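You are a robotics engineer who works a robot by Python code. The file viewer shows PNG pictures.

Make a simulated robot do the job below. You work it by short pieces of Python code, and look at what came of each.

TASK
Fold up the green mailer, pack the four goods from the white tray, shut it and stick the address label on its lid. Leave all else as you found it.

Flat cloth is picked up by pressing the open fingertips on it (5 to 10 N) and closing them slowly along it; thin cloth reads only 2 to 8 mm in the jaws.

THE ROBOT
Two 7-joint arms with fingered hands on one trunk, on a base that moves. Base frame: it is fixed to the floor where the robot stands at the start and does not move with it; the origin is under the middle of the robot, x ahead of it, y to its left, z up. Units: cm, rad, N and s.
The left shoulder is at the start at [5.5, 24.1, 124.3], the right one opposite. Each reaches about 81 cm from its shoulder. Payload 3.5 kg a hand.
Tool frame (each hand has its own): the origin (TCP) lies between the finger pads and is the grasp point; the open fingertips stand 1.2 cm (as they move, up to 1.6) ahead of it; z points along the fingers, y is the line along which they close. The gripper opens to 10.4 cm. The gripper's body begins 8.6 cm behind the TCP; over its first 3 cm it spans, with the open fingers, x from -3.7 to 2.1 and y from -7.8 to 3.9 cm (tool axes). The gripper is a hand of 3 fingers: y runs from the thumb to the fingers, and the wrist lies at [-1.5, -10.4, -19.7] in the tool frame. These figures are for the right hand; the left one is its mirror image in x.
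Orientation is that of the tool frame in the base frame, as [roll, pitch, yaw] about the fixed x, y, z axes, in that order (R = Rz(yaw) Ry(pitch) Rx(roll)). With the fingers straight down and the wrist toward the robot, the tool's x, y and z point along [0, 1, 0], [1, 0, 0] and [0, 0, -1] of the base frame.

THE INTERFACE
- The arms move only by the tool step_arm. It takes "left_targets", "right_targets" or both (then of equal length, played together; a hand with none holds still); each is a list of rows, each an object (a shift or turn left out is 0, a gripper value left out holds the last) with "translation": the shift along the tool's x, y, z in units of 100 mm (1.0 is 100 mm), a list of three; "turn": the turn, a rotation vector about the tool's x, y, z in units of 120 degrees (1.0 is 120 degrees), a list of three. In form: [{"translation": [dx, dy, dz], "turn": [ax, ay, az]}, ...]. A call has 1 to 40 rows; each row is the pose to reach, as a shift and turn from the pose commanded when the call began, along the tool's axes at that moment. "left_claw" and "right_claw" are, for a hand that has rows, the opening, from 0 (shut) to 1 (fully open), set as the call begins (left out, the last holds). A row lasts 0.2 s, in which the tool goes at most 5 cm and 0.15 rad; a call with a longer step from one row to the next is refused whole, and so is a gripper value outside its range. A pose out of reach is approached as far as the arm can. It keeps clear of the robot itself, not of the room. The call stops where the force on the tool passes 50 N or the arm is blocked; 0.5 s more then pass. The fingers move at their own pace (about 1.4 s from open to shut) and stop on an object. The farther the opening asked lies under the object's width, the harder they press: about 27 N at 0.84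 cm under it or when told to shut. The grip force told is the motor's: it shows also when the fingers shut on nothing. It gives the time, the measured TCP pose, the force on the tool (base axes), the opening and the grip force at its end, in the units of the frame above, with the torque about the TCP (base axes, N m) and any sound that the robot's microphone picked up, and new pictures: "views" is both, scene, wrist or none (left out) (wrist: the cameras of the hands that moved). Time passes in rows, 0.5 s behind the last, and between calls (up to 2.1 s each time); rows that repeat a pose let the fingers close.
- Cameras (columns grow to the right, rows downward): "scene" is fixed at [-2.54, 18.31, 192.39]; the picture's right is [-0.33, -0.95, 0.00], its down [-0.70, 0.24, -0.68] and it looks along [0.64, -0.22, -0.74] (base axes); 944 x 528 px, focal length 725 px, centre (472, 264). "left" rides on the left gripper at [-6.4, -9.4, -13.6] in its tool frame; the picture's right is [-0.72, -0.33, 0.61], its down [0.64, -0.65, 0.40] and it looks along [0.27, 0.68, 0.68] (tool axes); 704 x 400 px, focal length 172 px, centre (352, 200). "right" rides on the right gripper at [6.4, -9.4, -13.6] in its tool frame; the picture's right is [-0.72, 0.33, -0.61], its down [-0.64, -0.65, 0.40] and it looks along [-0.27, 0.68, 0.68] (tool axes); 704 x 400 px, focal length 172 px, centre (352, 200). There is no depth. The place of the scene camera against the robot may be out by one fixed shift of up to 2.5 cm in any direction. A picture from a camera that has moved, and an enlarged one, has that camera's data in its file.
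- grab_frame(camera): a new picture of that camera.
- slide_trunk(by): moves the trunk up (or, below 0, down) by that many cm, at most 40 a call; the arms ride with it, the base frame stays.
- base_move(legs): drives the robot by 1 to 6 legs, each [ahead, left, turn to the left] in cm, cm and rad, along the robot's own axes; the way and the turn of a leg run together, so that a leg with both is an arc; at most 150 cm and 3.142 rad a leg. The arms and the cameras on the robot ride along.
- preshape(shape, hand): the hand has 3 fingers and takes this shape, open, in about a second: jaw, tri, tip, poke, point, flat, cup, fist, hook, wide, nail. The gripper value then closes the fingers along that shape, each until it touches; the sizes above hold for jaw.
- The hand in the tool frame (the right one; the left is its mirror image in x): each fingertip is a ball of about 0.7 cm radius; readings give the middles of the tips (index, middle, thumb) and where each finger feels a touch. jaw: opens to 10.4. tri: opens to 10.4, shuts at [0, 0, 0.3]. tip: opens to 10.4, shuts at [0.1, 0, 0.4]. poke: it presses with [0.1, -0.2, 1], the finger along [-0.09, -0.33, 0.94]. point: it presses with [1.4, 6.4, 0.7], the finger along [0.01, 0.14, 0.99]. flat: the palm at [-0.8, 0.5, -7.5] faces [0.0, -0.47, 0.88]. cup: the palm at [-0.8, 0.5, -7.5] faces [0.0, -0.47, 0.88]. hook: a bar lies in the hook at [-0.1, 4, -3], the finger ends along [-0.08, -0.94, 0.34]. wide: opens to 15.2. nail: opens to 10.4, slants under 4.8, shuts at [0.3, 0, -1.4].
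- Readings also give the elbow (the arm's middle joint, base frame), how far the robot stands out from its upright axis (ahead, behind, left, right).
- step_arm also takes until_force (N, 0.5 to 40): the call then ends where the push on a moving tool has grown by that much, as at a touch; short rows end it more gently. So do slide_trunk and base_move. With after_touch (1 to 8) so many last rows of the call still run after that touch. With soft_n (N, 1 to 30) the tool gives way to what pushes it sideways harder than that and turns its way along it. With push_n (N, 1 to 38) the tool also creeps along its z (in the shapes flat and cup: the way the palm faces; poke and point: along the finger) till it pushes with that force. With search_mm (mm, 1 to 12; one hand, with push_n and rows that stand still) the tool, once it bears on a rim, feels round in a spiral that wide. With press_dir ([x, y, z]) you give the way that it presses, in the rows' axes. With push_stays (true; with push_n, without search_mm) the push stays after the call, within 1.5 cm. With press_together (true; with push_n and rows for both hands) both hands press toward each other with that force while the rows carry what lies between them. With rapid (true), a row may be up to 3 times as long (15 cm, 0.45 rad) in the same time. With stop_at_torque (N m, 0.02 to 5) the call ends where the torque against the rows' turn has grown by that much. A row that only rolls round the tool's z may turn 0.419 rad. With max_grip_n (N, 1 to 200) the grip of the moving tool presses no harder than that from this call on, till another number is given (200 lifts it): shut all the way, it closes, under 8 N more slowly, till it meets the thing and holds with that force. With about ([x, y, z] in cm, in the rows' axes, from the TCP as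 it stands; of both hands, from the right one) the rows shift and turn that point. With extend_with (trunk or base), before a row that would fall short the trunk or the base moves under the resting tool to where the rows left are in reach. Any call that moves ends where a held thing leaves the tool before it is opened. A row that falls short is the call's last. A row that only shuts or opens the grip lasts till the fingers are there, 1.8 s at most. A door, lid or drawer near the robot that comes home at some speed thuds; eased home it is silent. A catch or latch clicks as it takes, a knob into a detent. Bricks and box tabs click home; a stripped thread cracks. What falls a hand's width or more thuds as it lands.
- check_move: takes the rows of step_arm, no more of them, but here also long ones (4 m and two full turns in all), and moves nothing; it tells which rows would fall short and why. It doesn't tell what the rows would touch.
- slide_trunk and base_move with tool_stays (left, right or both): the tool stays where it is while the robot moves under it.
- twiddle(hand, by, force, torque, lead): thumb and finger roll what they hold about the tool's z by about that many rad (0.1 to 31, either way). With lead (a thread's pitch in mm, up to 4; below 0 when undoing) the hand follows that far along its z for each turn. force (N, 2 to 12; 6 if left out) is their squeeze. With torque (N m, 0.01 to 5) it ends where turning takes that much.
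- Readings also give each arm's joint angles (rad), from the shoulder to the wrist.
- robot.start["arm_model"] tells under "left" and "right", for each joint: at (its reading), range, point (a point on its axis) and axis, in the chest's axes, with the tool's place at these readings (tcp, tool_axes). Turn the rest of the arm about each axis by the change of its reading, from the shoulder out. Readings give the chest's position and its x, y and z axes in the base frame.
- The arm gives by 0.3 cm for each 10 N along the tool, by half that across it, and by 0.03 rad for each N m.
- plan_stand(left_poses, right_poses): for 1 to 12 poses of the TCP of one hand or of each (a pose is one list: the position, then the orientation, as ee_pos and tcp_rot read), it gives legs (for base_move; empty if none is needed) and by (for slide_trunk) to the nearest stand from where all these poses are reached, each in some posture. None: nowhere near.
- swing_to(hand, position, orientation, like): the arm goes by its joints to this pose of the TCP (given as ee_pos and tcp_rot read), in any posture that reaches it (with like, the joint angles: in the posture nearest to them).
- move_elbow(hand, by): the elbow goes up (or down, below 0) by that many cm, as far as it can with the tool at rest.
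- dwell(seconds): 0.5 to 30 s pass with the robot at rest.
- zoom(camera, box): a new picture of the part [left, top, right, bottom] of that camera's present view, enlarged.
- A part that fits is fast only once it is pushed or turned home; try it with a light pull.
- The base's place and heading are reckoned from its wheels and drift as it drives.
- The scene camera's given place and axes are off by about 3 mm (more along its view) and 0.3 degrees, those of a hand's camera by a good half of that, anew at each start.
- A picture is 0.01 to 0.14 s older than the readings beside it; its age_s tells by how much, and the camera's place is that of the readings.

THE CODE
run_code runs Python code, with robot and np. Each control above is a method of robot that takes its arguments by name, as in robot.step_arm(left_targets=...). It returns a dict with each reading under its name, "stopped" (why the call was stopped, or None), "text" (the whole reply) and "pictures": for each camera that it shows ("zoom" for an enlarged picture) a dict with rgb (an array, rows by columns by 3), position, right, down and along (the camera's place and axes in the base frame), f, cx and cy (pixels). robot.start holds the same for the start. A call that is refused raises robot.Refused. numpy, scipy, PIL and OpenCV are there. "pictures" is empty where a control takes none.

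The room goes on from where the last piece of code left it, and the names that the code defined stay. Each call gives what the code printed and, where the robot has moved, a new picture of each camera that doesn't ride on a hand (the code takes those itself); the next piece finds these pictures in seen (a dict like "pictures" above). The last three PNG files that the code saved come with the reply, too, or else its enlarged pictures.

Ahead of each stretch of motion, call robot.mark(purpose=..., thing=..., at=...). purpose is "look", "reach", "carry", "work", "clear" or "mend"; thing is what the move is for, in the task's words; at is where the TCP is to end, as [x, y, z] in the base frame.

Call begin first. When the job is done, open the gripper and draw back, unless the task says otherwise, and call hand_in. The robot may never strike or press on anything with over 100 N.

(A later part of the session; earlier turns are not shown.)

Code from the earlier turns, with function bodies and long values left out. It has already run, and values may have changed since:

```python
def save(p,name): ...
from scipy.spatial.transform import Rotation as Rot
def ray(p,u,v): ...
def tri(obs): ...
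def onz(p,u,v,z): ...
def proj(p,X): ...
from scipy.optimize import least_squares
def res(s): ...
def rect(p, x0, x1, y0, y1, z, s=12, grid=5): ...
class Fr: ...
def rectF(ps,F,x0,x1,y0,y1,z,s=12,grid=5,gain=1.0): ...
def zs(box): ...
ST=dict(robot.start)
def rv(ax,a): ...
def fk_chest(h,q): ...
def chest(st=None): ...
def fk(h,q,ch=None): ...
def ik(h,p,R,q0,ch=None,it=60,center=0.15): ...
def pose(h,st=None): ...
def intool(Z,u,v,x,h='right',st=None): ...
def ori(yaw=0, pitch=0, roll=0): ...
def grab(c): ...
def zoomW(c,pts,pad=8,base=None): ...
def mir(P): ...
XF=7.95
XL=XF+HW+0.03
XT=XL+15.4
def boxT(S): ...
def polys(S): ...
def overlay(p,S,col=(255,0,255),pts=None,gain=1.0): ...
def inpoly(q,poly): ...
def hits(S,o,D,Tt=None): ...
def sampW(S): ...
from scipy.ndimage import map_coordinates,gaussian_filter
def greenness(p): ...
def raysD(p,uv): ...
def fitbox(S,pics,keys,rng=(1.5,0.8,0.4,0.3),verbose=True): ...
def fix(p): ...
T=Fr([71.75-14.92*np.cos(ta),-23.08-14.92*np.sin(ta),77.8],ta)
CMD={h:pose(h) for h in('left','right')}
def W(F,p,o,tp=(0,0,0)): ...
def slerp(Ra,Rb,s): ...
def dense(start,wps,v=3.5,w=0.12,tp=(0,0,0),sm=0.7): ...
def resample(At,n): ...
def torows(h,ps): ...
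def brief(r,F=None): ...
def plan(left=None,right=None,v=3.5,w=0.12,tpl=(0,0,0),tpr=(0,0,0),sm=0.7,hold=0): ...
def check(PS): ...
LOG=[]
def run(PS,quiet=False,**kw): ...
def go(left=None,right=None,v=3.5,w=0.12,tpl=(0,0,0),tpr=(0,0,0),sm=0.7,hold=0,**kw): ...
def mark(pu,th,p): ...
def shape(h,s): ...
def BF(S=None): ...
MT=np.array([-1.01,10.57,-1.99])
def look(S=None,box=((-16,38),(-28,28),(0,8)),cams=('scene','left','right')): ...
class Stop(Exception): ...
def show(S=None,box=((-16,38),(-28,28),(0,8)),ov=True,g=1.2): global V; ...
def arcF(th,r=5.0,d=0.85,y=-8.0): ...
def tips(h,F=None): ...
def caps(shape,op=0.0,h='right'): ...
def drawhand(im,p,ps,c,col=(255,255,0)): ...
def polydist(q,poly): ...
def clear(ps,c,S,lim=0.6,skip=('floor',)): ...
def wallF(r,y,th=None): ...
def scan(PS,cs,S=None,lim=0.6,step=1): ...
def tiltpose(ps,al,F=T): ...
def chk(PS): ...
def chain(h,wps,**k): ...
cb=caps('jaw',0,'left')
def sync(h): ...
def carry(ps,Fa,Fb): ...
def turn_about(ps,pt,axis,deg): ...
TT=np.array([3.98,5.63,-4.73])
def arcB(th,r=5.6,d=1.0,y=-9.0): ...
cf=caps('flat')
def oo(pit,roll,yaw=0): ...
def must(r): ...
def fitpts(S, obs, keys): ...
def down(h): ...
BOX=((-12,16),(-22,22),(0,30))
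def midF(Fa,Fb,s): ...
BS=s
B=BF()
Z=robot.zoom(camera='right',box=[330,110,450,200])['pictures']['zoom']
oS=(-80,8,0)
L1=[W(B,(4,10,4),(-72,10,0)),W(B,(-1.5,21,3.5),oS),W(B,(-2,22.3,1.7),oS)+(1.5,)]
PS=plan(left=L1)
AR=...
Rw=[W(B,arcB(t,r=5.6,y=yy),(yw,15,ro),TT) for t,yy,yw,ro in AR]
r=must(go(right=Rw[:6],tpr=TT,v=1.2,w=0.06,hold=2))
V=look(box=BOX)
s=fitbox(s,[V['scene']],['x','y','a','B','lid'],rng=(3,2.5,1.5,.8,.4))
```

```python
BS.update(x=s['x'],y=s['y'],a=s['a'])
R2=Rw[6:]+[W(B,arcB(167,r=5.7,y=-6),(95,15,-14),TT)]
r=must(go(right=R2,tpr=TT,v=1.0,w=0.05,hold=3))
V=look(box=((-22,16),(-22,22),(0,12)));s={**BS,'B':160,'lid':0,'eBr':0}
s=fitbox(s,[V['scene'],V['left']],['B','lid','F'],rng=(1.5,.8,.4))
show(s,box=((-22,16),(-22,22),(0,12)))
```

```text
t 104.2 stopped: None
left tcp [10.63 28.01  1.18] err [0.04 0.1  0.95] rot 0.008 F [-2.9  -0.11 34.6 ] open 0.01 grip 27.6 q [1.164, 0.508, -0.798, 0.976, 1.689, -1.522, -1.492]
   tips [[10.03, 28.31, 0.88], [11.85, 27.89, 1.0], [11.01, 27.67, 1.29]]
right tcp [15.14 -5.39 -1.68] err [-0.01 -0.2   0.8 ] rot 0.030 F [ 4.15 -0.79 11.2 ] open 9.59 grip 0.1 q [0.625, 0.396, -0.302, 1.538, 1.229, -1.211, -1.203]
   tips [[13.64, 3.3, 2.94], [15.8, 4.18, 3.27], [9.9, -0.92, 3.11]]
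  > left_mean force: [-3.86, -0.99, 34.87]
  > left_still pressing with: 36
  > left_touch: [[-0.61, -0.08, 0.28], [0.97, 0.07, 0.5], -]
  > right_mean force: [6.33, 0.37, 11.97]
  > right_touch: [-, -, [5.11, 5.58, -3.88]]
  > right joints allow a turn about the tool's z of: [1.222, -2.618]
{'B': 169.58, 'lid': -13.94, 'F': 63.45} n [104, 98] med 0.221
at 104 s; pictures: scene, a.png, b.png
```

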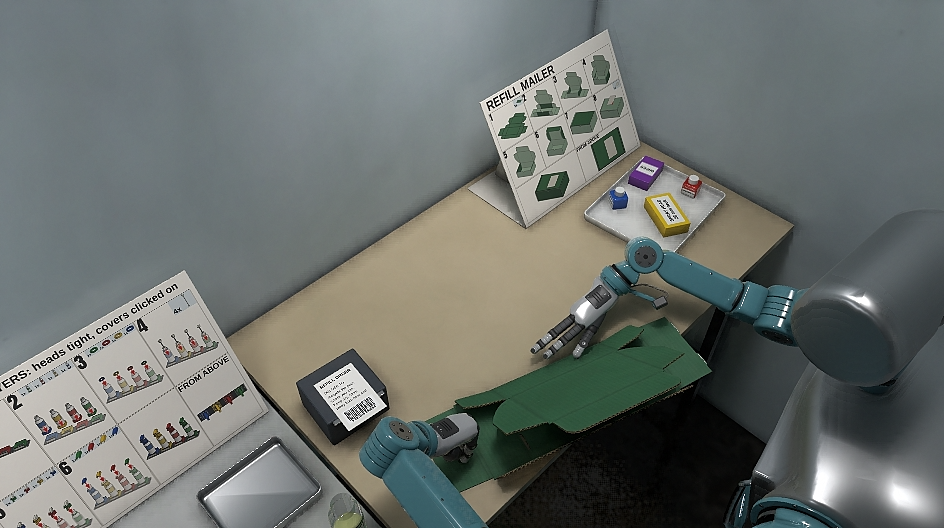

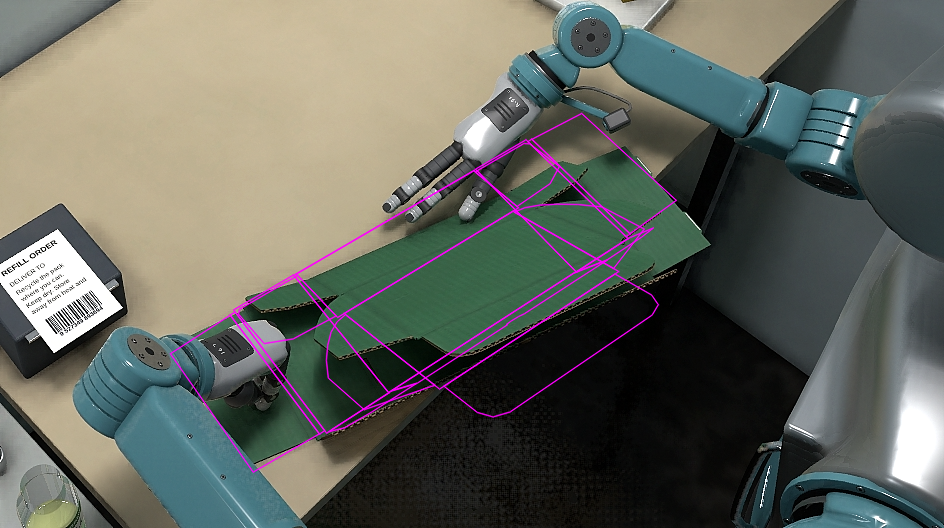

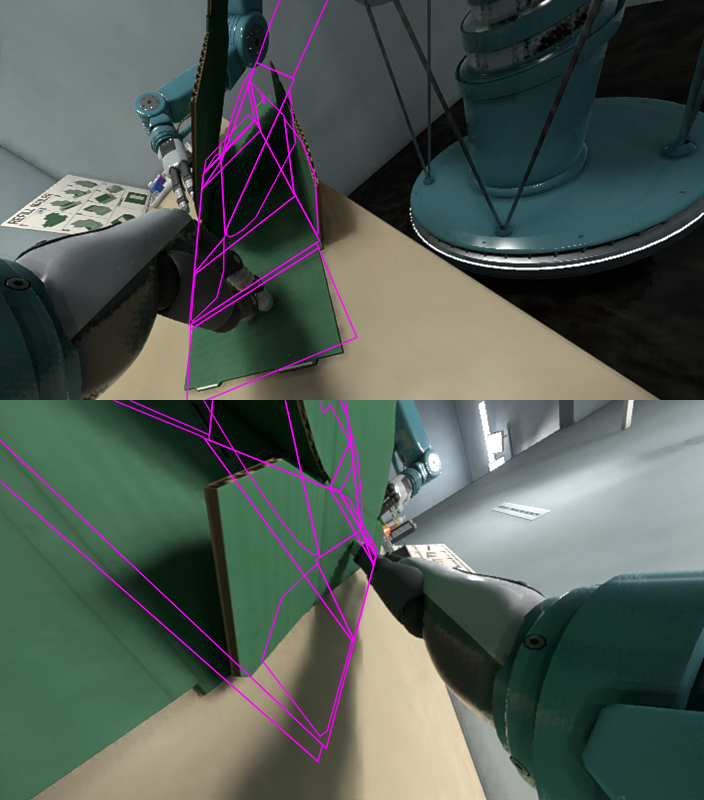

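```python
s={**BS,'B':135,'lid':0,'eBr':3,'a':BS['a']-6};c=T.w([5.8,5.8,0]);s.update(x=c[0],y=c[1])
p=V['scene']
obs=[(p,'ir',(7.33,-27.2),(624,147)),(p,'ir',(-7.33,-27.2),(711,243)),(p,'dl',(XL+12.5,17.35),(340,358)),(p,'lid',(XT,11),(420,338)),(p,'eBl',(XF+0.25,18.85),(246,299))]
s=fitpts(s,obs,['x','y','a','B'])
s=fitbox(s,[V['scene']],['x','y','a','B','lid'],rng=(2,1.5,.8,.4));print(T.l([s['x'],s['y'],78]),s['a']-24.45)
s2=fitbox(s,[V['right']],['x','y','z','a','B','eBr','or'],rng=(1.5,.8,.4))
save(overlay(V['scene'],s),'a.png');save(np.vstack([overlay(V['left'],s,gain=1.4),overlay(V['right'],s2,gain=1.4)]),'b.png')
F_=BF(s);print(tips('right',F_))
Z=zoomW('right',F_.w([[x,y,z] for x in(4,9) for y in(-20,-11) for z in (0,3)]));save(np.clip(Z['rgb']*1.7,0,255).astype(np.uint8),'c.png')
```

```text
{'x': 61.5, 'y': -21.3, 'a': 6.8, 'B': 142.4} max px 3.6
{'x': 61.0, 'y': -21.41, 'a': 7.27, 'B': 75.2, 'lid': 88.27} n [183] med 0.084
[ 5.83  5.97 -0.07] -17.17568662817317
{'x': 62.89, 'y': -21.14, 'z': 76.76, 'a': 5.88, 'B': 83.71, 'eBr': 15.4, 'or': -74.79} n [33] med 0.06
[[ 8.25 -0.25  2.94]
 [10.06  1.23  3.27]
 [ 5.92 -5.38  3.11]]
at 104 s; pictures: a.png, b.png, c.png
```

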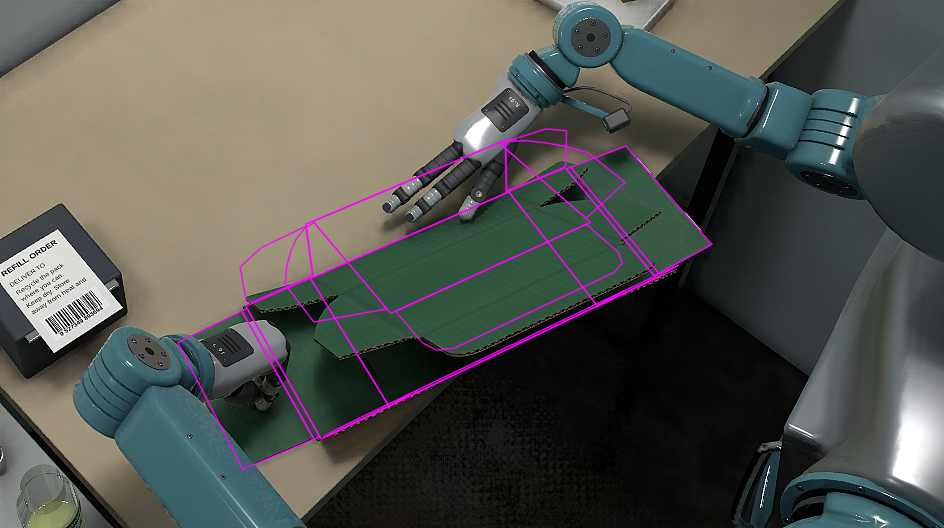

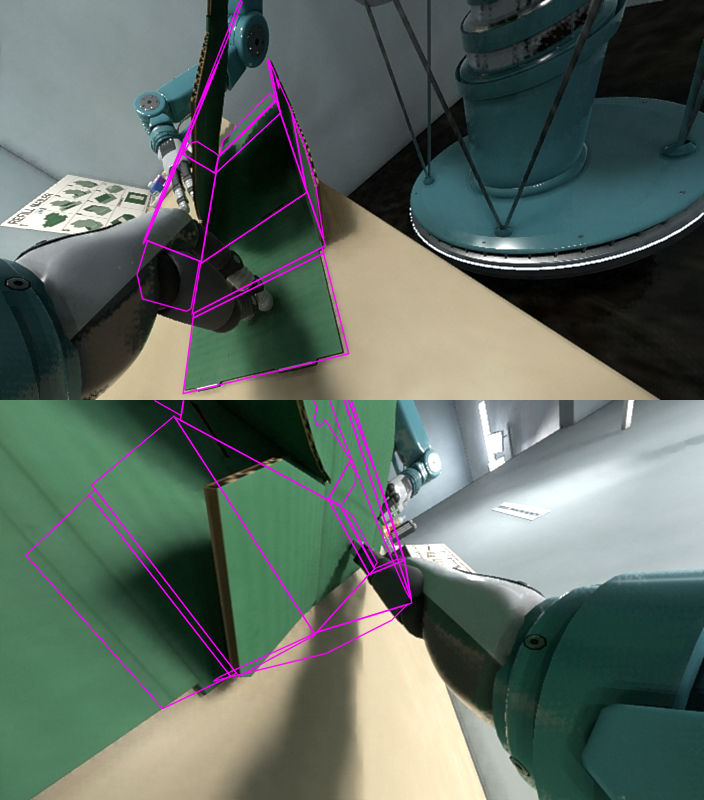

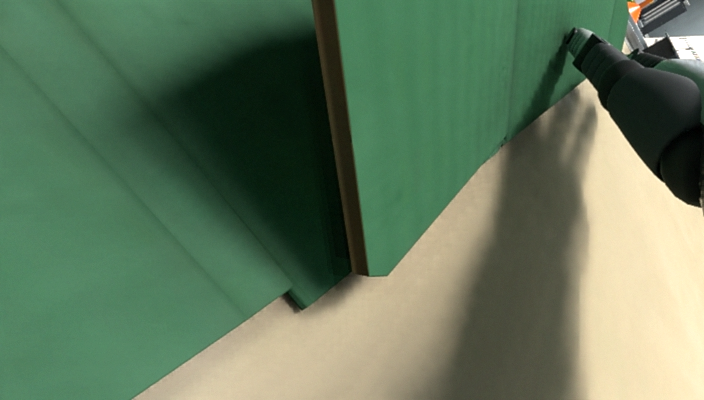

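```python
import inspect
def fitbox(S,pics,keys,rng=(1.5,0.8,0.4,0.3),verbose=True):
    S=dict(S);G=[greenness(p) for p in pics]
    for rg in rng:
        P,D=sampW(S);obs=[]
        for p,g in zip(pics,G):
            z=(P-p['position'])@p['along'];uv=proj(p,P);t=proj(p,P+D*0.1)-uv;t/=np.linalg.norm(t,axis=1)[:,None]+1e-9;nn=np.c_[-t[:,1],t[:,0]]
            sc=p['f']/np.maximum(z,1)
            h1=np.isfinite(hits(S,p['position'],raysD(p,uv+nn*(0.3*sc)[:,None])));h2=np.isfinite(hits(S,p['position'],raysD(p,uv-nn*(0.3*sc)[:,None])))
            nn=np.where(h1[:,None],-nn,nn)
            H,W_=g.shape;ok=(h1!=h2)&(z>3)&(uv[:,0]>3)&(uv[:,0]<W_-3)&(uv[:,1]>3)&(uv[:,1]<H-3)
            ok&=hits(S,p['position'],raysD(p,uv-nn*(0.05*sc)[:,None]))>z-1.0
            I=[];U=[]
            for i in np.where(ok)[0]:
                s=np.arange(-rg*sc[i]-2,rg*sc[i]+2,0.5);q=uv[i]+np.outer(s,nn[i])
                v=map_coordinates(g,[q[:,1]-.5,q[:,0]-.5],order=1,mode='nearest')
                c=np.where((v[:-1]>=0.45)&(v[1:]<0.45))[0]
                if len(c): c=c[np.argmin(abs(s[c]))];I.append(i);U.append(q[c])
            if I: I=np.array(I);obs.append((p,I,np.array(U),nn[I],sc[I]))
        x0=np.array([S.get(k,0) for k in keys],float);sc_=np.array([1.0 if k in 'xyz' else 3.0 if k in('a','tilt','roll') else 6.0 for k in keys])
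        def res(d):
            P,_=sampW({**S,**dict(zip(keys,x0+d*sc_))})
            return np.concatenate([((proj(p,P[I])-U)*nn).sum(1)/sc for p,I,U,nn,sc in obs]+[d*0.05])
        o=least_squares(res,np.zeros(len(keys)),loss='cauchy',f_scale=rg/4,bounds=(-rg*1.2,rg*1.2));S.update(zip(keys,map(float,x0+o.x*sc_)))
    if verbose: print({k:round(S[k],2) for k in keys},'n',[len(o_[1]) for o_ in obs],'med',np.median(abs(o.fun)).round(3))
    return S
s={**BS,'x':61.4,'y':-21.3,'a':7.0,'B':142,'lid':0,'eBr':0}
s=fitbox(s,[V['scene']],['x','y','a','B','lid']);BS=s;B=BF()
for k in range(3):
    r=robot.dwell(seconds=4);ST.update(r);print(r['t'],r['right_mean force'],r['left_mean force'])
V=look(box=((-22,16),(-22,22),(0,12)));BS=fitbox(BS,[V['scene']],['x','y','a','B','lid']);B=BF()
show(box=((-22,16),(-22,22),(0,12)))
```

```text
{'x': 61.04, 'y': -21.42, 'a': 7.3, 'B': 123.03, 'lid': 10.8} n [310] med 0.075
108.2 [2.85, -0.66, 5.97] [-2.58, -1.65, 34.01]
112.2 [2.64, -0.64, 2.06] [-2.74, -2.04, 34.22]
116.2 [2.78, -0.71, 2.26] [-2.75, -1.88, 34.45]
{'x': 61.01, 'y': -21.4, 'a': 7.18, 'B': 119.11, 'lid': 17.0} n [369] med 0.055
at 116 s; pictures: scene, a.png, b.png
```

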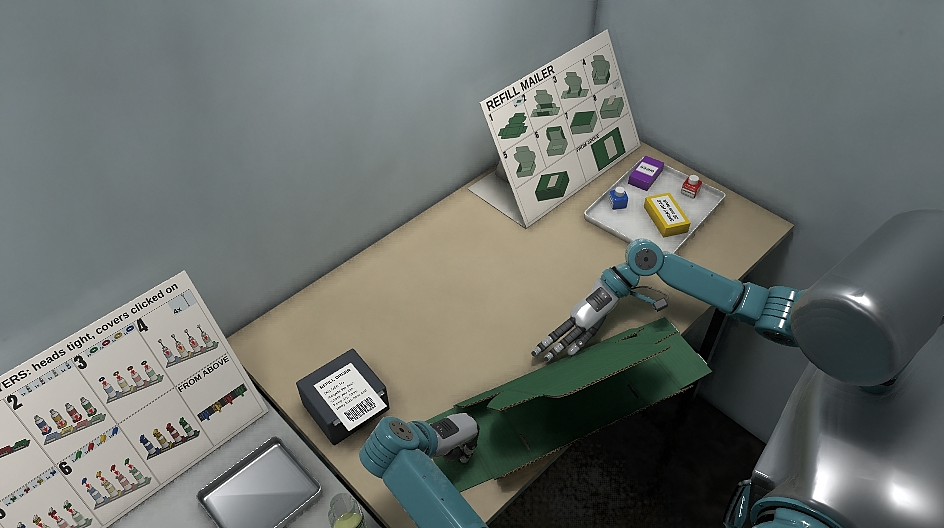

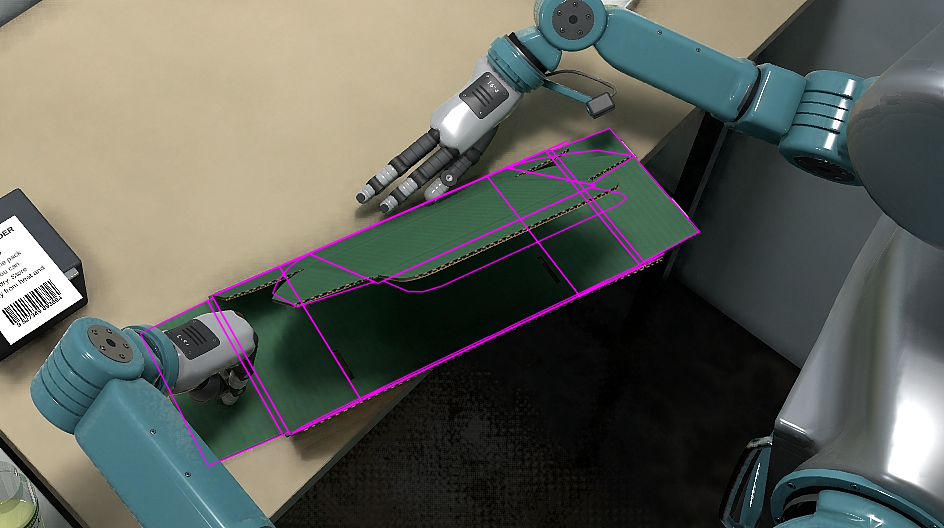

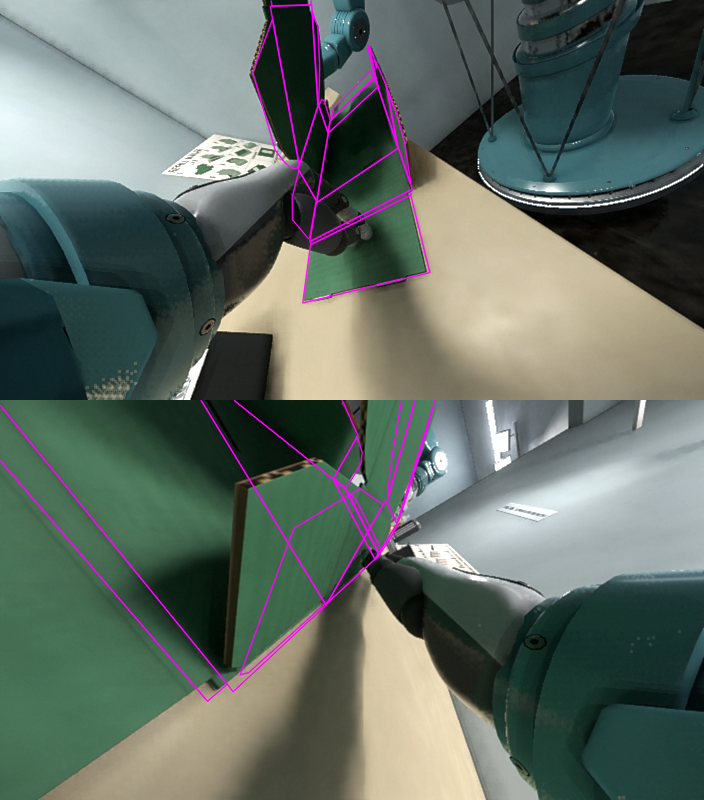

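```python
print(ST['right_fingertips'],tips('right'))
BS.update(B=130,lid=0);sync('right')
Rw=[W(B,arcB(t,r=5.3,y=yy),(yw,15,ro),TT) for t,yy,yw,ro in ((122,-6,100,-10),(105,-6.5,97,-6),(88,-7.5,94,-3),(70,-9,91,0),(55,-11,89,0))]+[W(B,(14,-20,4.2),(88,15,0),TT)+(3,),W(B,(13,-27,7),(88,15,0),TT)+(3,)]
PS=plan(right=Rw,tpr=TT,v=1.5,w=0.07);print(chk(PS))
mark('clear','back wall of the mailer',Rw[-1][0])
r=must(run(PS))
V=look(box=BOX);s={**BS,'B':58,'lid':0,'eBr':3}
s=fitbox(s,[V['scene']],['B'],rng=(3,2.5,1.5,.8,.4))
s=fitbox(s,[V['scene']],['x','y','a','B','lid','F']);BS=s;B=BF();print(T.l([s['x'],s['y'],78]),s['a']-24.45)
show(s,box=BOX)
```

```text
[[1.15, 9.6, -2.38], [-0.94, 10.58, -1.92], [3.13, 5.92, -4.69]] [[ 8.05 -0.35  2.32]
 [ 9.85  1.14  2.66]
 [ 6.78 -4.9   3.04]]
every row is in reach
t 120.3 stopped: None
left tcp [10.64 28.01  1.18] err [0.05 0.11 0.95] rot 0.008 F [-2.9  -0.33 34.8 ] open 0.01 grip 26.6 q [1.164, 0.508, -0.798, 0.976, 1.691, -1.522, -1.491]
   tips [[10.04, 28.31, 0.88], [11.86, 27.9, 1.0], [11.02, 27.68, 1.29]]
right tcp [ 12.87 -28.77   0.9 ] err [ 0.27  0.19 -0.07] rot 0.007 F [ 0.27 -0.12  0.3 ] open 9.59 grip 0.0 q [0.435, 0.759, 0.094, 1.452, 1.567, -1.433, -1.196]
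   tips [[14.59, -20.24, 5.73], [16.92, -19.91, 5.55], [10.53, -23.55, 6.87]]
  > left_still pressing with: 36
  > left_touch: [[-0.6, -0.13, 0.28], [0.86, -0.07, 0.48], -]
  > right joints allow a turn about the tool's z of: [5.061, -2.094]
{'B': 74.02} n [343] med 0.089
{'x': 61.08, 'y': -21.11, 'a': 7.15, 'B': 75.27, 'lid': -1.1, 'F': 67.09} n [466] med 0.03
[ 6.02  6.21 -0.07] -17.302196774550225
at 120 s; pictures: scene, a.png, b.png
```

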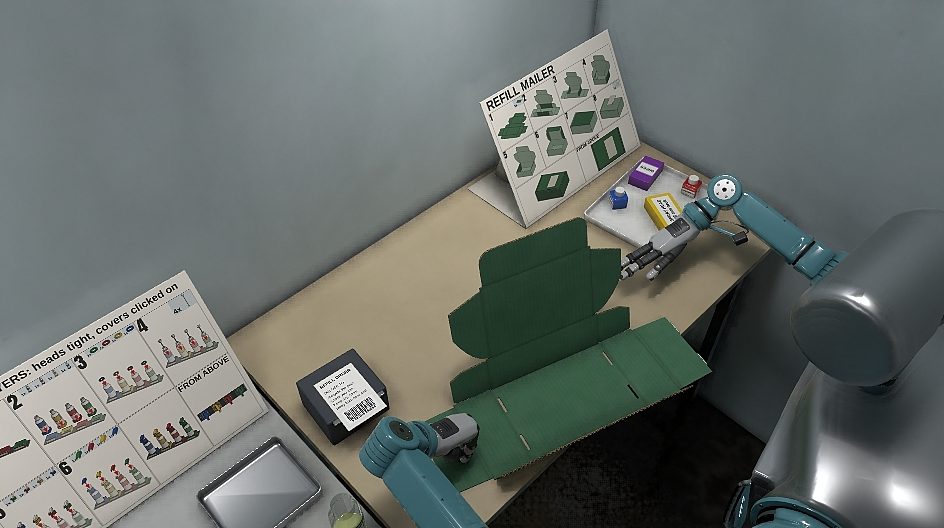

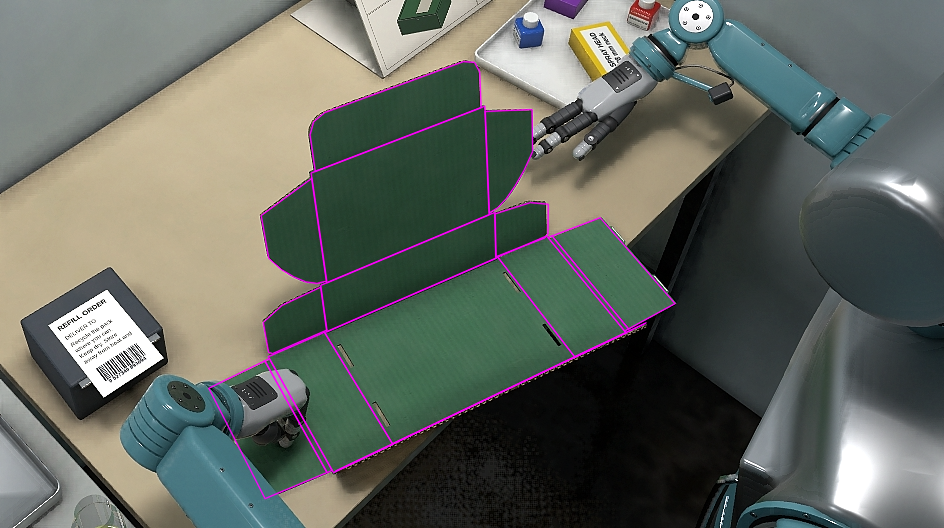

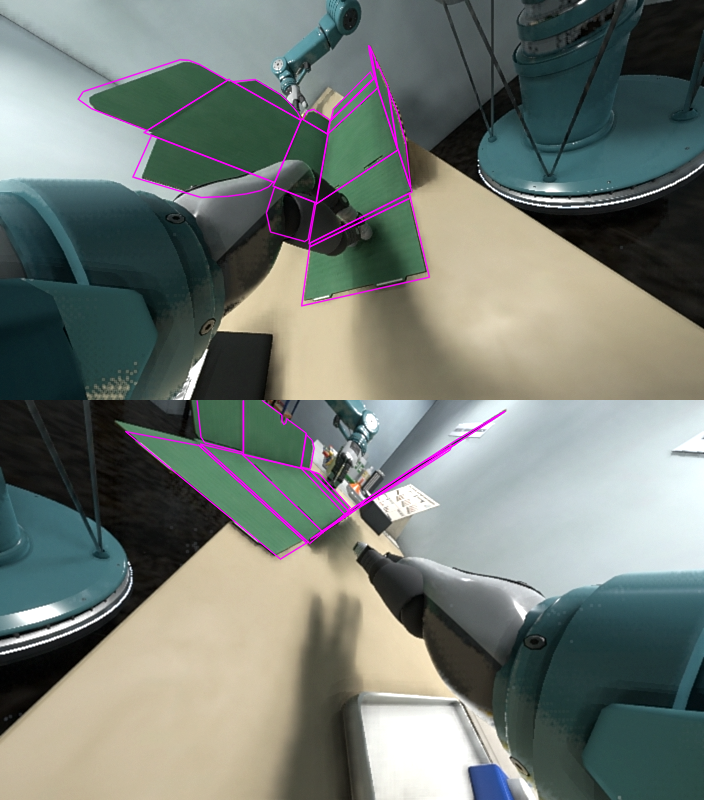

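```python
def drive_to(xy,hd,**kw):
    x,y,h0=ST['robot x, y, heading']
    d=Rot.from_euler('z',-h0).as_matrix()[:2,:2]@(np.array(xy[:2])-[x,y]);dt=hd-h0
    V_=np.array([[np.sin(dt),-(1-np.cos(dt))],[1-np.cos(dt),np.sin(dt)]])/dt if abs(dt)>1e-4 else np.eye(2)
    leg=[float(v) for v in list(np.linalg.solve(V_,d))+[dt]];print('leg',leg)
    r=robot.base_move(legs=[leg],**kw);ST.update(r);brief(r);print(r['robot x, y, heading']);sync('left');sync('right');return r
mark('reach','front wall of the mailer',B.w([-12,-10,5]))
r=drive_to(B.w([-52,-5,0]),B.a+np.radians(2),tool_stays='left')
V=look(box=BOX)
for c in V: fitbox(BS,[V[c]],['x','y','a'] if c=='scene' else ['x','y','z','a'])
fitbox(BS,[V['scene']],['x','y','a','B','lid','F'])
show(box=BOX)
```

```text
leg [-3.790245293729657, 16.777798259757358, -0.4263407143913443]
t 124.2 stopped: None
left tcp [10.52 28.03  1.11] err [-0.07  0.12  0.88] rot 0.007 F [-2.65  5.05 34.1 ] open 0.01 grip 26.7 q [0.784, 0.911, -0.623, 1.583, 1.693, -1.176, -1.04]
   tips [[9.88, 28.35, 0.95], [11.76, 28.06, 1.0], [10.76, 27.73, 1.24]]
right tcp [ -7.28 -32.15   1.03] err [-19.88  -3.18   0.06] rot 0.433 F [ 0.19  0.9  -0.2 ] open 9.59 grip 0.0 q [0.435, 0.759, 0.094, 1.454, 1.567, -1.433, -1.196]
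   tips [[-2.12, -25.14, 5.87], [0.13, -25.83, 5.69], [-7.2, -26.43, 7.0]]
  > left_still pressing with: 36
  > left_touch: [-, [0.91, -0.02, 0.46], -]
[10.03, -32.71, 0.159]
{'x': 61.08, 'y': -21.12, 'a': 7.14} n [476] med 0.031
{'x': 61.24, 'y': -21.42, 'z': 77.65, 'a': 7.2} n [298] med 0.058
{'x': 60.74, 'y': -20.95, 'z': 77.99, 'a': 6.33} n [333] med 0.075
{'x': 61.08, 'y': -21.12, 'a': 7.15, 'B': 75.18, 'lid': -0.99, 'F': 67.09} n [472] med 0.03
at 124 s; pictures: scene, a.png, b.png
```

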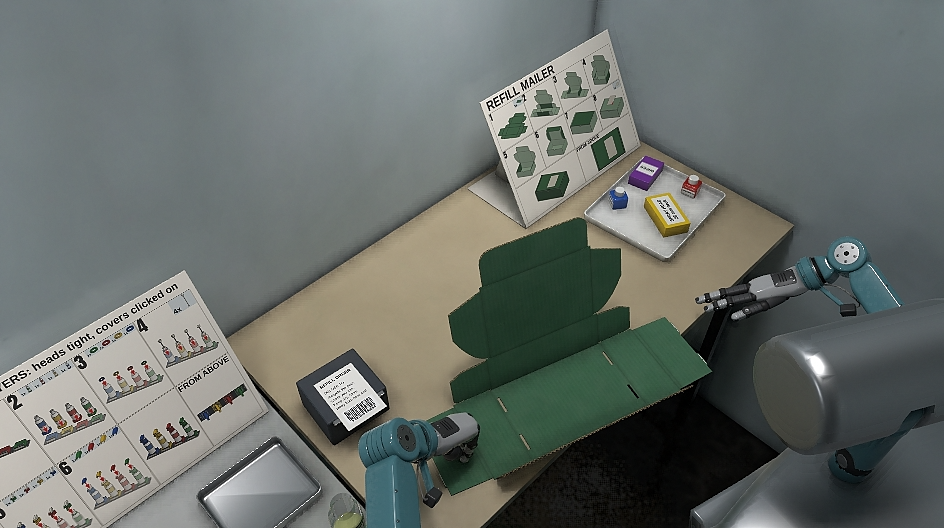

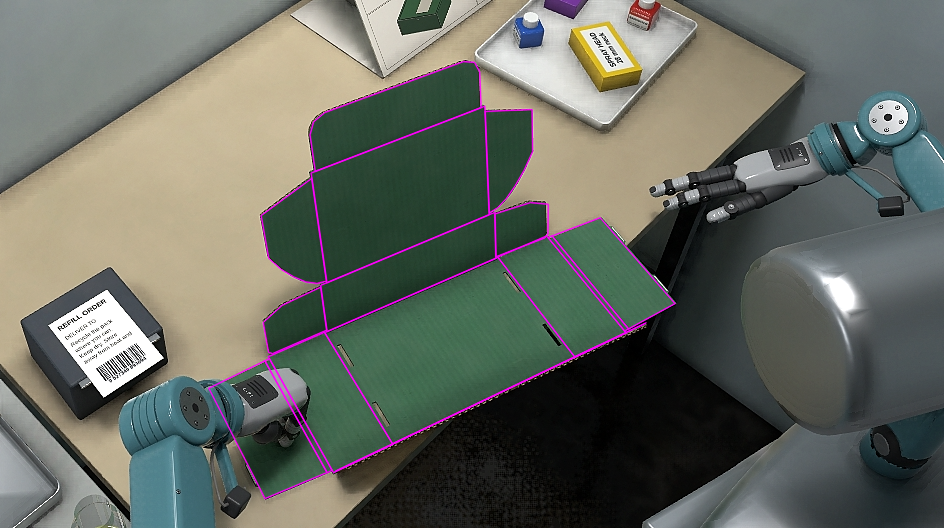

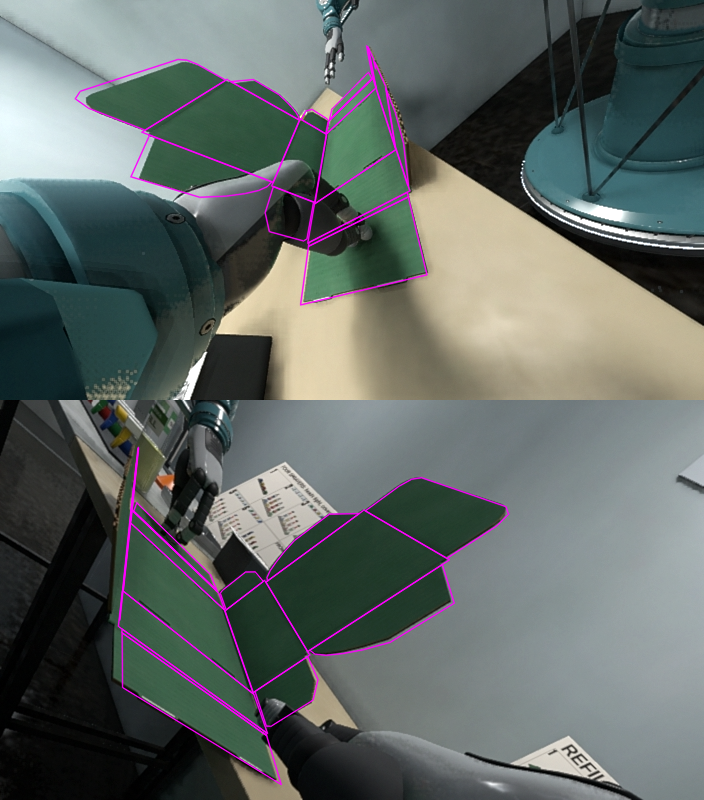

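```python
oV=(-75,6,0)
p=pose('left')[0]
L1=[(p+[0,0,2.0],CMD['left'][1]),W(B,(1.5,6,3.6),oV),W(B,(2.0,2.5,2.2),oV)+(1.5,)]
R1=[W(B,(-9,-28,6),(80,15),MT),W(B,(-14.5,-19,5.2),(78,15),MT),W(B,(-12.3,-4,4.9),(78,15),MT)]
PS=plan(left=L1,right=R1,tpr=MT);print(chk(PS));scan(PS,{'left':cb,'right':cf},lim=0.5)
Rw=[W(B,arcF(t,5.3,0.9,-4),(78-(t-70)*0.1,15-(t-70)*0.1),MT) for t in (70,85,100,115,130,140,149)]
print(chk(chain('right',R1+Rw,tpr=MT)))
for w_,t in zip(Rw,(70,85,100,115,130,140,149)): print(t,clear(w_,cf,{**BS,'F':min(t,138)},0.8),clear(L1[-1],cb,{**BS,'F':min(t,138)},1.5))
```

```text
every row is in reach
left 0 {'sl': (0.2, 7), 'il': (-0.8, 7), 'table': (-0.7, 12)}
every row is in reach
70 {'F': (0.0, 6), 'eFr': (0.8, 0)} {'table': (1.0, 12)}
85 {'F': (0.0, 7)} {'table': (1.0, 12)}
100 {'F': (0.0, 7)} {'table': (1.0, 12)}
115 {'F': (0.0, 7)} {'table': (1.0, 12)}
130 {'F': (0.0, 7)} {'table': (1.0, 12)}
140 {'F': (-0.2, 7)} {'table': (1.0, 12)}
149 {'F': (-0.6, 7)} {'table': (1.0, 12)}
at 124 s; pictures: scene
```

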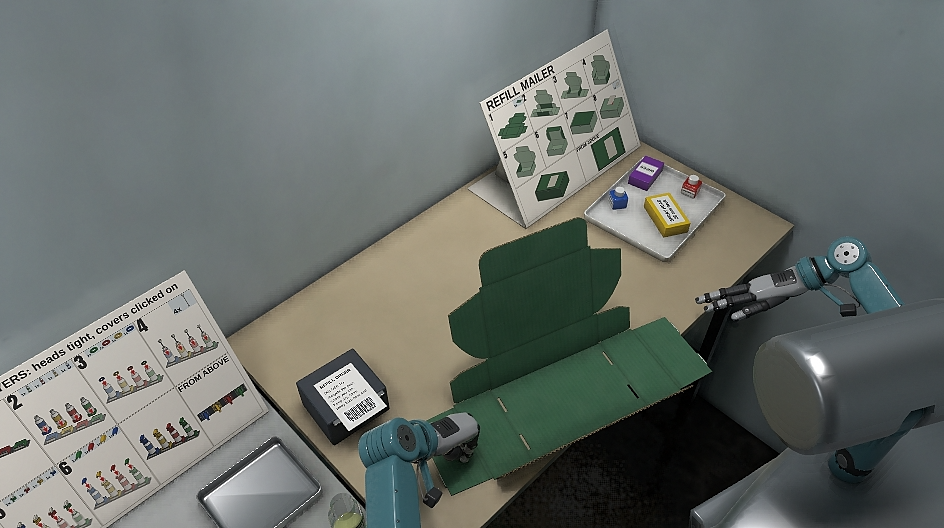

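```python
import inspect
B=BF()
mark('reach','front wall of the mailer (left hand holds the floor)',PS['right'][-1][0])
r=run(PS); must(r)
sync('left')
mark('work','hold the mailer floor down',CMD['left'][0])
r=run({'left':[CMD['left']]*6},push_n=30,push_stays=True,press_dir=down('left'))
print(tips('left',B),tips('right',B))
show()
```

```text
t 127.9 stopped: None
left tcp [8.32 8.32 1.32] err [-0.35  0.32 -0.88] rot 0.013 F [1.08 1.16 3.  ] open 0.01 grip 27.2 q [1.018, 0.452, -0.867, 1.511, 1.309, -1.171, -0.653]
   tips [[7.68, 8.67, 1.09], [9.56, 8.1, 1.1], [8.49, 7.86, 1.48]]
right tcp [-12.48  -1.97   0.01] err [ 0.06 -0.06 -0.23] rot 0.004 F [0.84 0.17 0.5 ] open 9.59 grip 0.0 q [0.176, 0.452, -0.262, 2.225, 1.1, -1.347, -0.724]
   tips [[-9.22, 6.13, 4.8], [-6.88, 6.03, 4.6], [-13.8, 3.59, 5.98]]
  > left joints allow a turn about the tool's z of: [1.396, -2.443]
  > right joints allow a turn about the tool's z of: [1.047, -4.363]
t 129.3 stopped: None
left tcp [8.37 8.05 1.22] err [-0.04  0.13  0.9 ] rot 0.000 F [-2.66  5.5  29.8 ] open 0.01 grip 26.4 q [1.012, 0.449, -0.864, 1.499, 1.312, -1.159, -0.668]
   tips [[7.78, 8.52, 1.1], [9.66, 7.97, 1.11], [8.56, 7.76, 1.34]]
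right tcp [-12.53  -2.09  -0.07] err [ 0.02 -0.18 -0.31] rot 0.003 F [-0.16 -0.59 -0.7 ] open 9.59 grip 0.1 q [0.175, 0.452, -0.262, 2.225, 1.1, -1.347, -0.726]
   tips [[-9.26, 6.01, 4.71], [-6.92, 5.91, 4.52], [-13.85, 3.49, 5.89]]
  > left_mean force: [-3.54, 2.86, 22.1]
  > left_still pressing with: 30
  > right_mean force: [0.4, 0.0, 0.11]
  > left joints allow a turn about the tool's z of: [1.396, -2.443]
[[0.99 2.73 1.1 ]
 [2.96 2.77 1.11]
 [1.97 2.23 1.34]] [[-14.53  -4.73   4.71]
 [-12.26  -4.13   4.52]
 [-18.16  -8.51   5.89]]
at 129 s; pictures: scene, a.png, b.png
```

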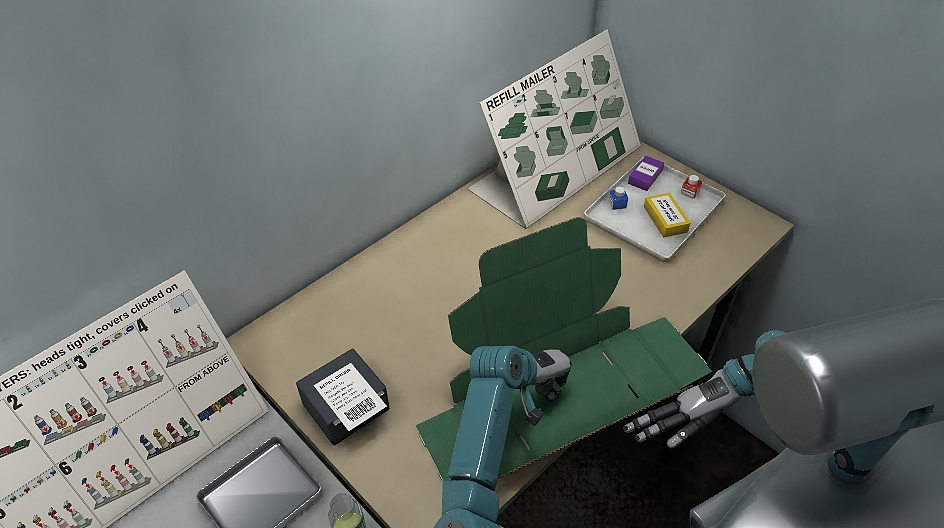

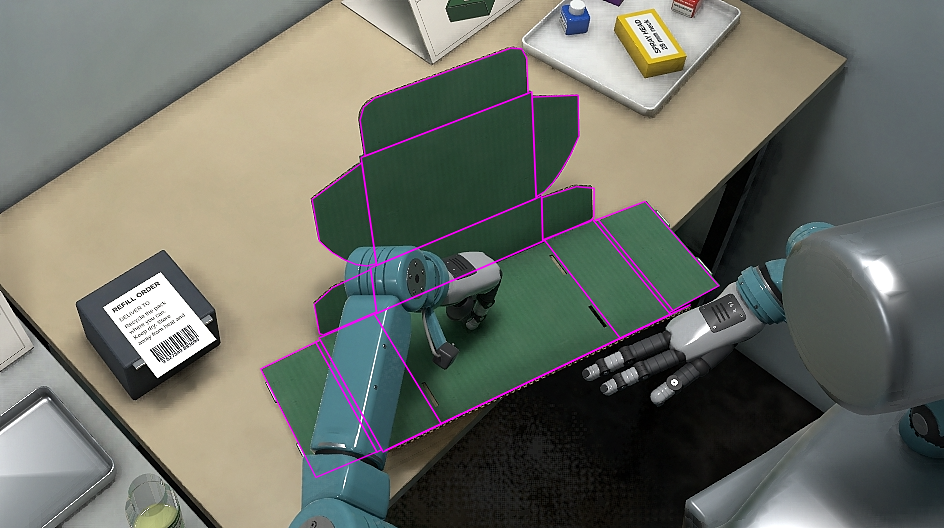

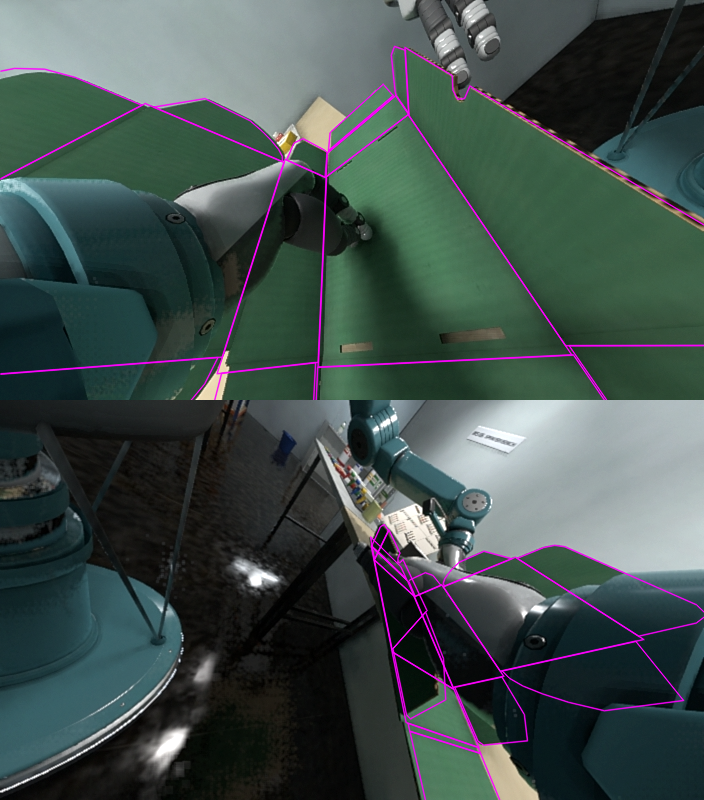

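```python
for p in Rw: print(np.round(B.l(p[0]+p[1]@MT),2))
mark('work','front wall of the mailer',Rw[-1][0])
r=go(right=Rw,tpr=MT,v=1.2,hold=2); must(r)
print(tips('left',B),tips('right',B))
S=dict(BS); S['F']=135
show(S)
```

```text
[-10.61  -4.     4.82]
[-9.31 -4.    5.35]
[-7.92 -4.    5.53]
[-6.53 -4.    5.33]
[-5.23 -4.    4.79]
[-4.47 -4.    4.25]
[-3.87 -4.    3.65]
t 132.0 stopped: None
left tcp [8.37 8.04 1.22] err [-0.03  0.12  0.9 ] rot 0.001 F [-1.72  5.4  30.1 ] open 0.01 grip 27.7 q [1.011, 0.447, -0.864, 1.496, 1.312, -1.157, -0.672]
   tips [[7.78, 8.51, 1.1], [9.67, 7.96, 1.11], [8.57, 7.74, 1.34]]
right tcp [-6.16 -4.07  0.66] err [-0.3  -0.06  0.29] rot 0.034 F [-7.68 -0.46  2.6 ] open 9.59 grip 0.1 q [0.415, 0.38, -0.34, 2.063, 0.953, -1.44, -0.583]
   tips [[-1.79, 4.08, 4.36], [0.48, 4.06, 4.23], [-6.53, 2.21, 6.03]]
  > left_mean force: [-3.3, 3.59, 29.27]
  > left_still pressing with: 30
  > right_mean force: [-7.67, -3.65, 4.03]
  > right_touch: [-, [-0.98, 10.83, -1.78], -]
  > right joints allow a turn about the tool's z of: [1.222, -3.316]
[[1.   2.72 1.1 ]
 [2.97 2.76 1.11]
 [1.98 2.22 1.34]] [[ -6.82  -4.36   4.36]
 [ -4.65  -3.7    4.23]
 [-10.79  -7.55   6.03]]
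at 132 s; pictures: scene, a.png, b.png
```

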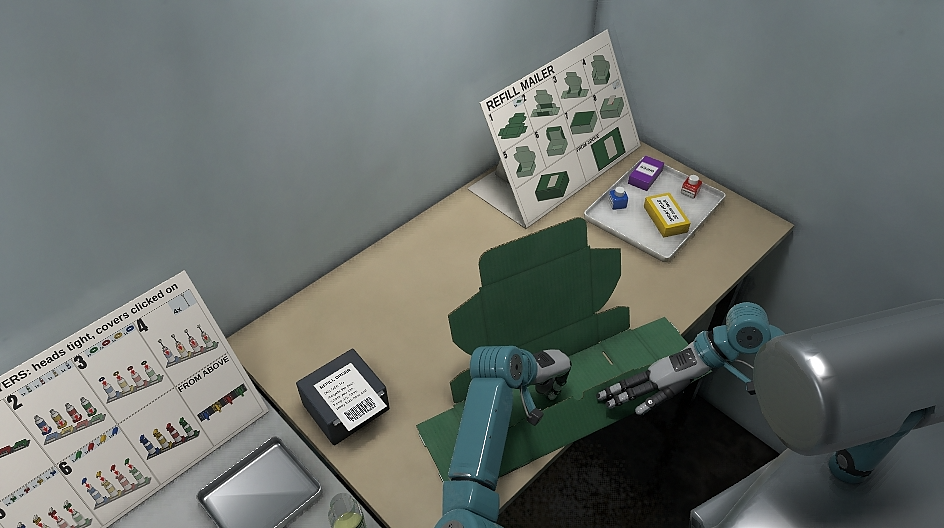

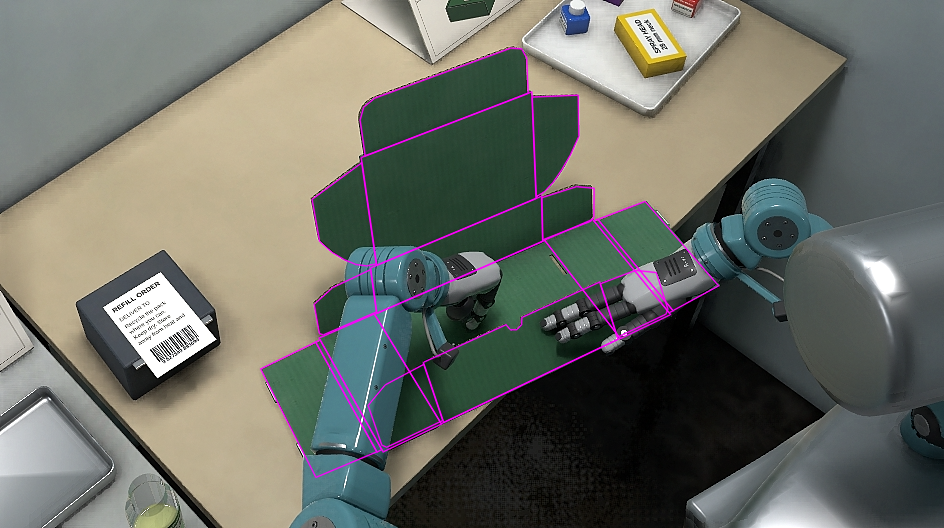

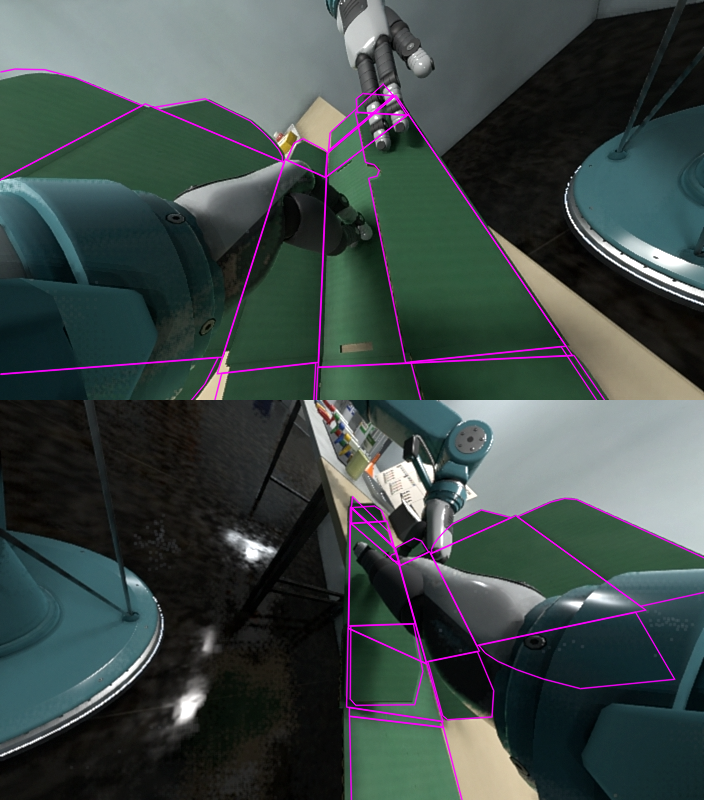

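```python
for i in range(2):
    r=robot.dwell(seconds=6); print(r['t'],r['right_wrist_force'],r.get('right_mean force'),r['right_fingertips'])
mark('clear','front wall of the mailer',Rw[0][0])
r=go(right=Rw[-2::-1]+[W(B,(-11.6,-4,4.9),Rw[0][1],MT)],tpr=MT,v=1.8,hold=2); must(r)
print(tips('right',B))
V=look()
S=dict(BS); S['F']=75
S=fitbox(S,V,['F'],rng=(3,1.5,.8,.4))
print(S)
show(S)
```

```text
138.0 [-8.9, -0.4, 5.9] [-8.5, -0.09, 5.33] [[1.15, 9.6, -2.38], [-1.11, 10.58, -1.87], [3.9, 5.6, -4.67]]
144.0 [-8.1, 0.6, 5.4] [-7.93, 0.33, 5.95] [[1.15, 9.6, -2.38], [-1.0, 10.61, -1.95], [3.9, 5.6, -4.67]]
t 146.9 stopped: None
left tcp [8.4  8.06 1.2 ] err [-0.    0.14  0.88] rot 0.004 F [-1.75  4.86 29.  ] open 0.01 grip 26.6 q [1.012, 0.447, -0.864, 1.497, 1.312, -1.157, -0.67]
   tips [[7.81, 8.53, 1.08], [9.7, 7.98, 1.09], [8.6, 7.76, 1.32]]
right tcp [-10.67  -2.7    0.12] err [ 0.17  0.06 -0.12] rot 0.006 F [ 0.46 -0.21  0.2 ] open 9.59 grip 0.2 q [0.311, 0.464, -0.3, 2.087, 1.229, -1.403, -0.841]
   tips [[-8.53, 5.77, 4.9], [-6.13, 5.98, 4.75], [-12.74, 2.66, 6.07]]
  > left_mean force: [-3.9, 2.51, 30.34]
  > left_still pressing with: 30
  > right_mean force: [0.06, 0.1, -0.06]
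  > right joints allow a turn about the tool's z of: [1.396, -4.189]
[[-13.76  -4.75   4.9 ]
 [-11.53  -3.83   4.75]
 [-16.85  -8.97   6.07]]
Traceback (most recent call last):
  File "code86", line 8, in <module>
    S=fitbox(S,V,['F'],rng=(3,1.5,.8,.4))
  File "code79", line 3, in fitbox
    S=dict(S);G=[greenness(p) for p in pics]
                 ~~~~~~~~~^^^
  File "code14", line 64, in greenness
    a=p['rgb'].astype(float)+6;g=(a[...,1]-np.maximum(a[...,0],a[...,2]*1.08))/a.sum(-1)
      ~^^^^^^^
TypeError: string indices must be integers, not 'str'
at 147 s; pictures: scene, 511_zoom.png
```

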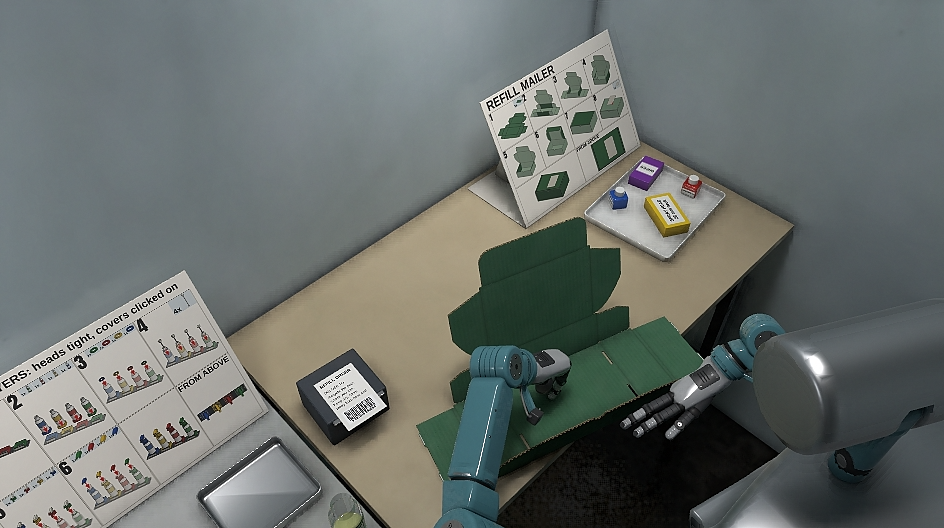

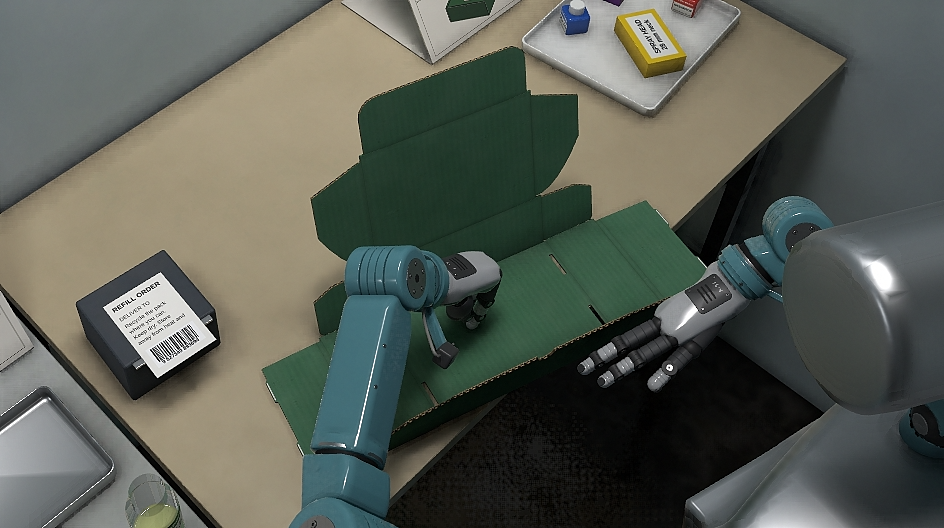

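```python
S=dict(BS); S['F']=80
S=fitbox(S,[V['scene'],V['left']],['x','y','a','F','B','lid'],rng=(1.5,.8,.4,.3))
print(S)
show(S)
```

```text
{'x': 60.99, 'y': -21.17, 'a': 7.3, 'F': 84.77, 'B': 73.66, 'lid': 0.3} n [325, 176] med 0.069
{'x': 60.9866129749794, 'y': -21.171383232391264, 'z': 78.2, 'a': 7.3022131613554215, 'F': 84.76691671959816, 'B': 73.65876384643339, 'eBr': 3, 'lid': 0.3032822902640632, 'tuck': 0, 'dl': 0.0, 'eBl': 0}
at 147 s; pictures: a.png, b.png
```

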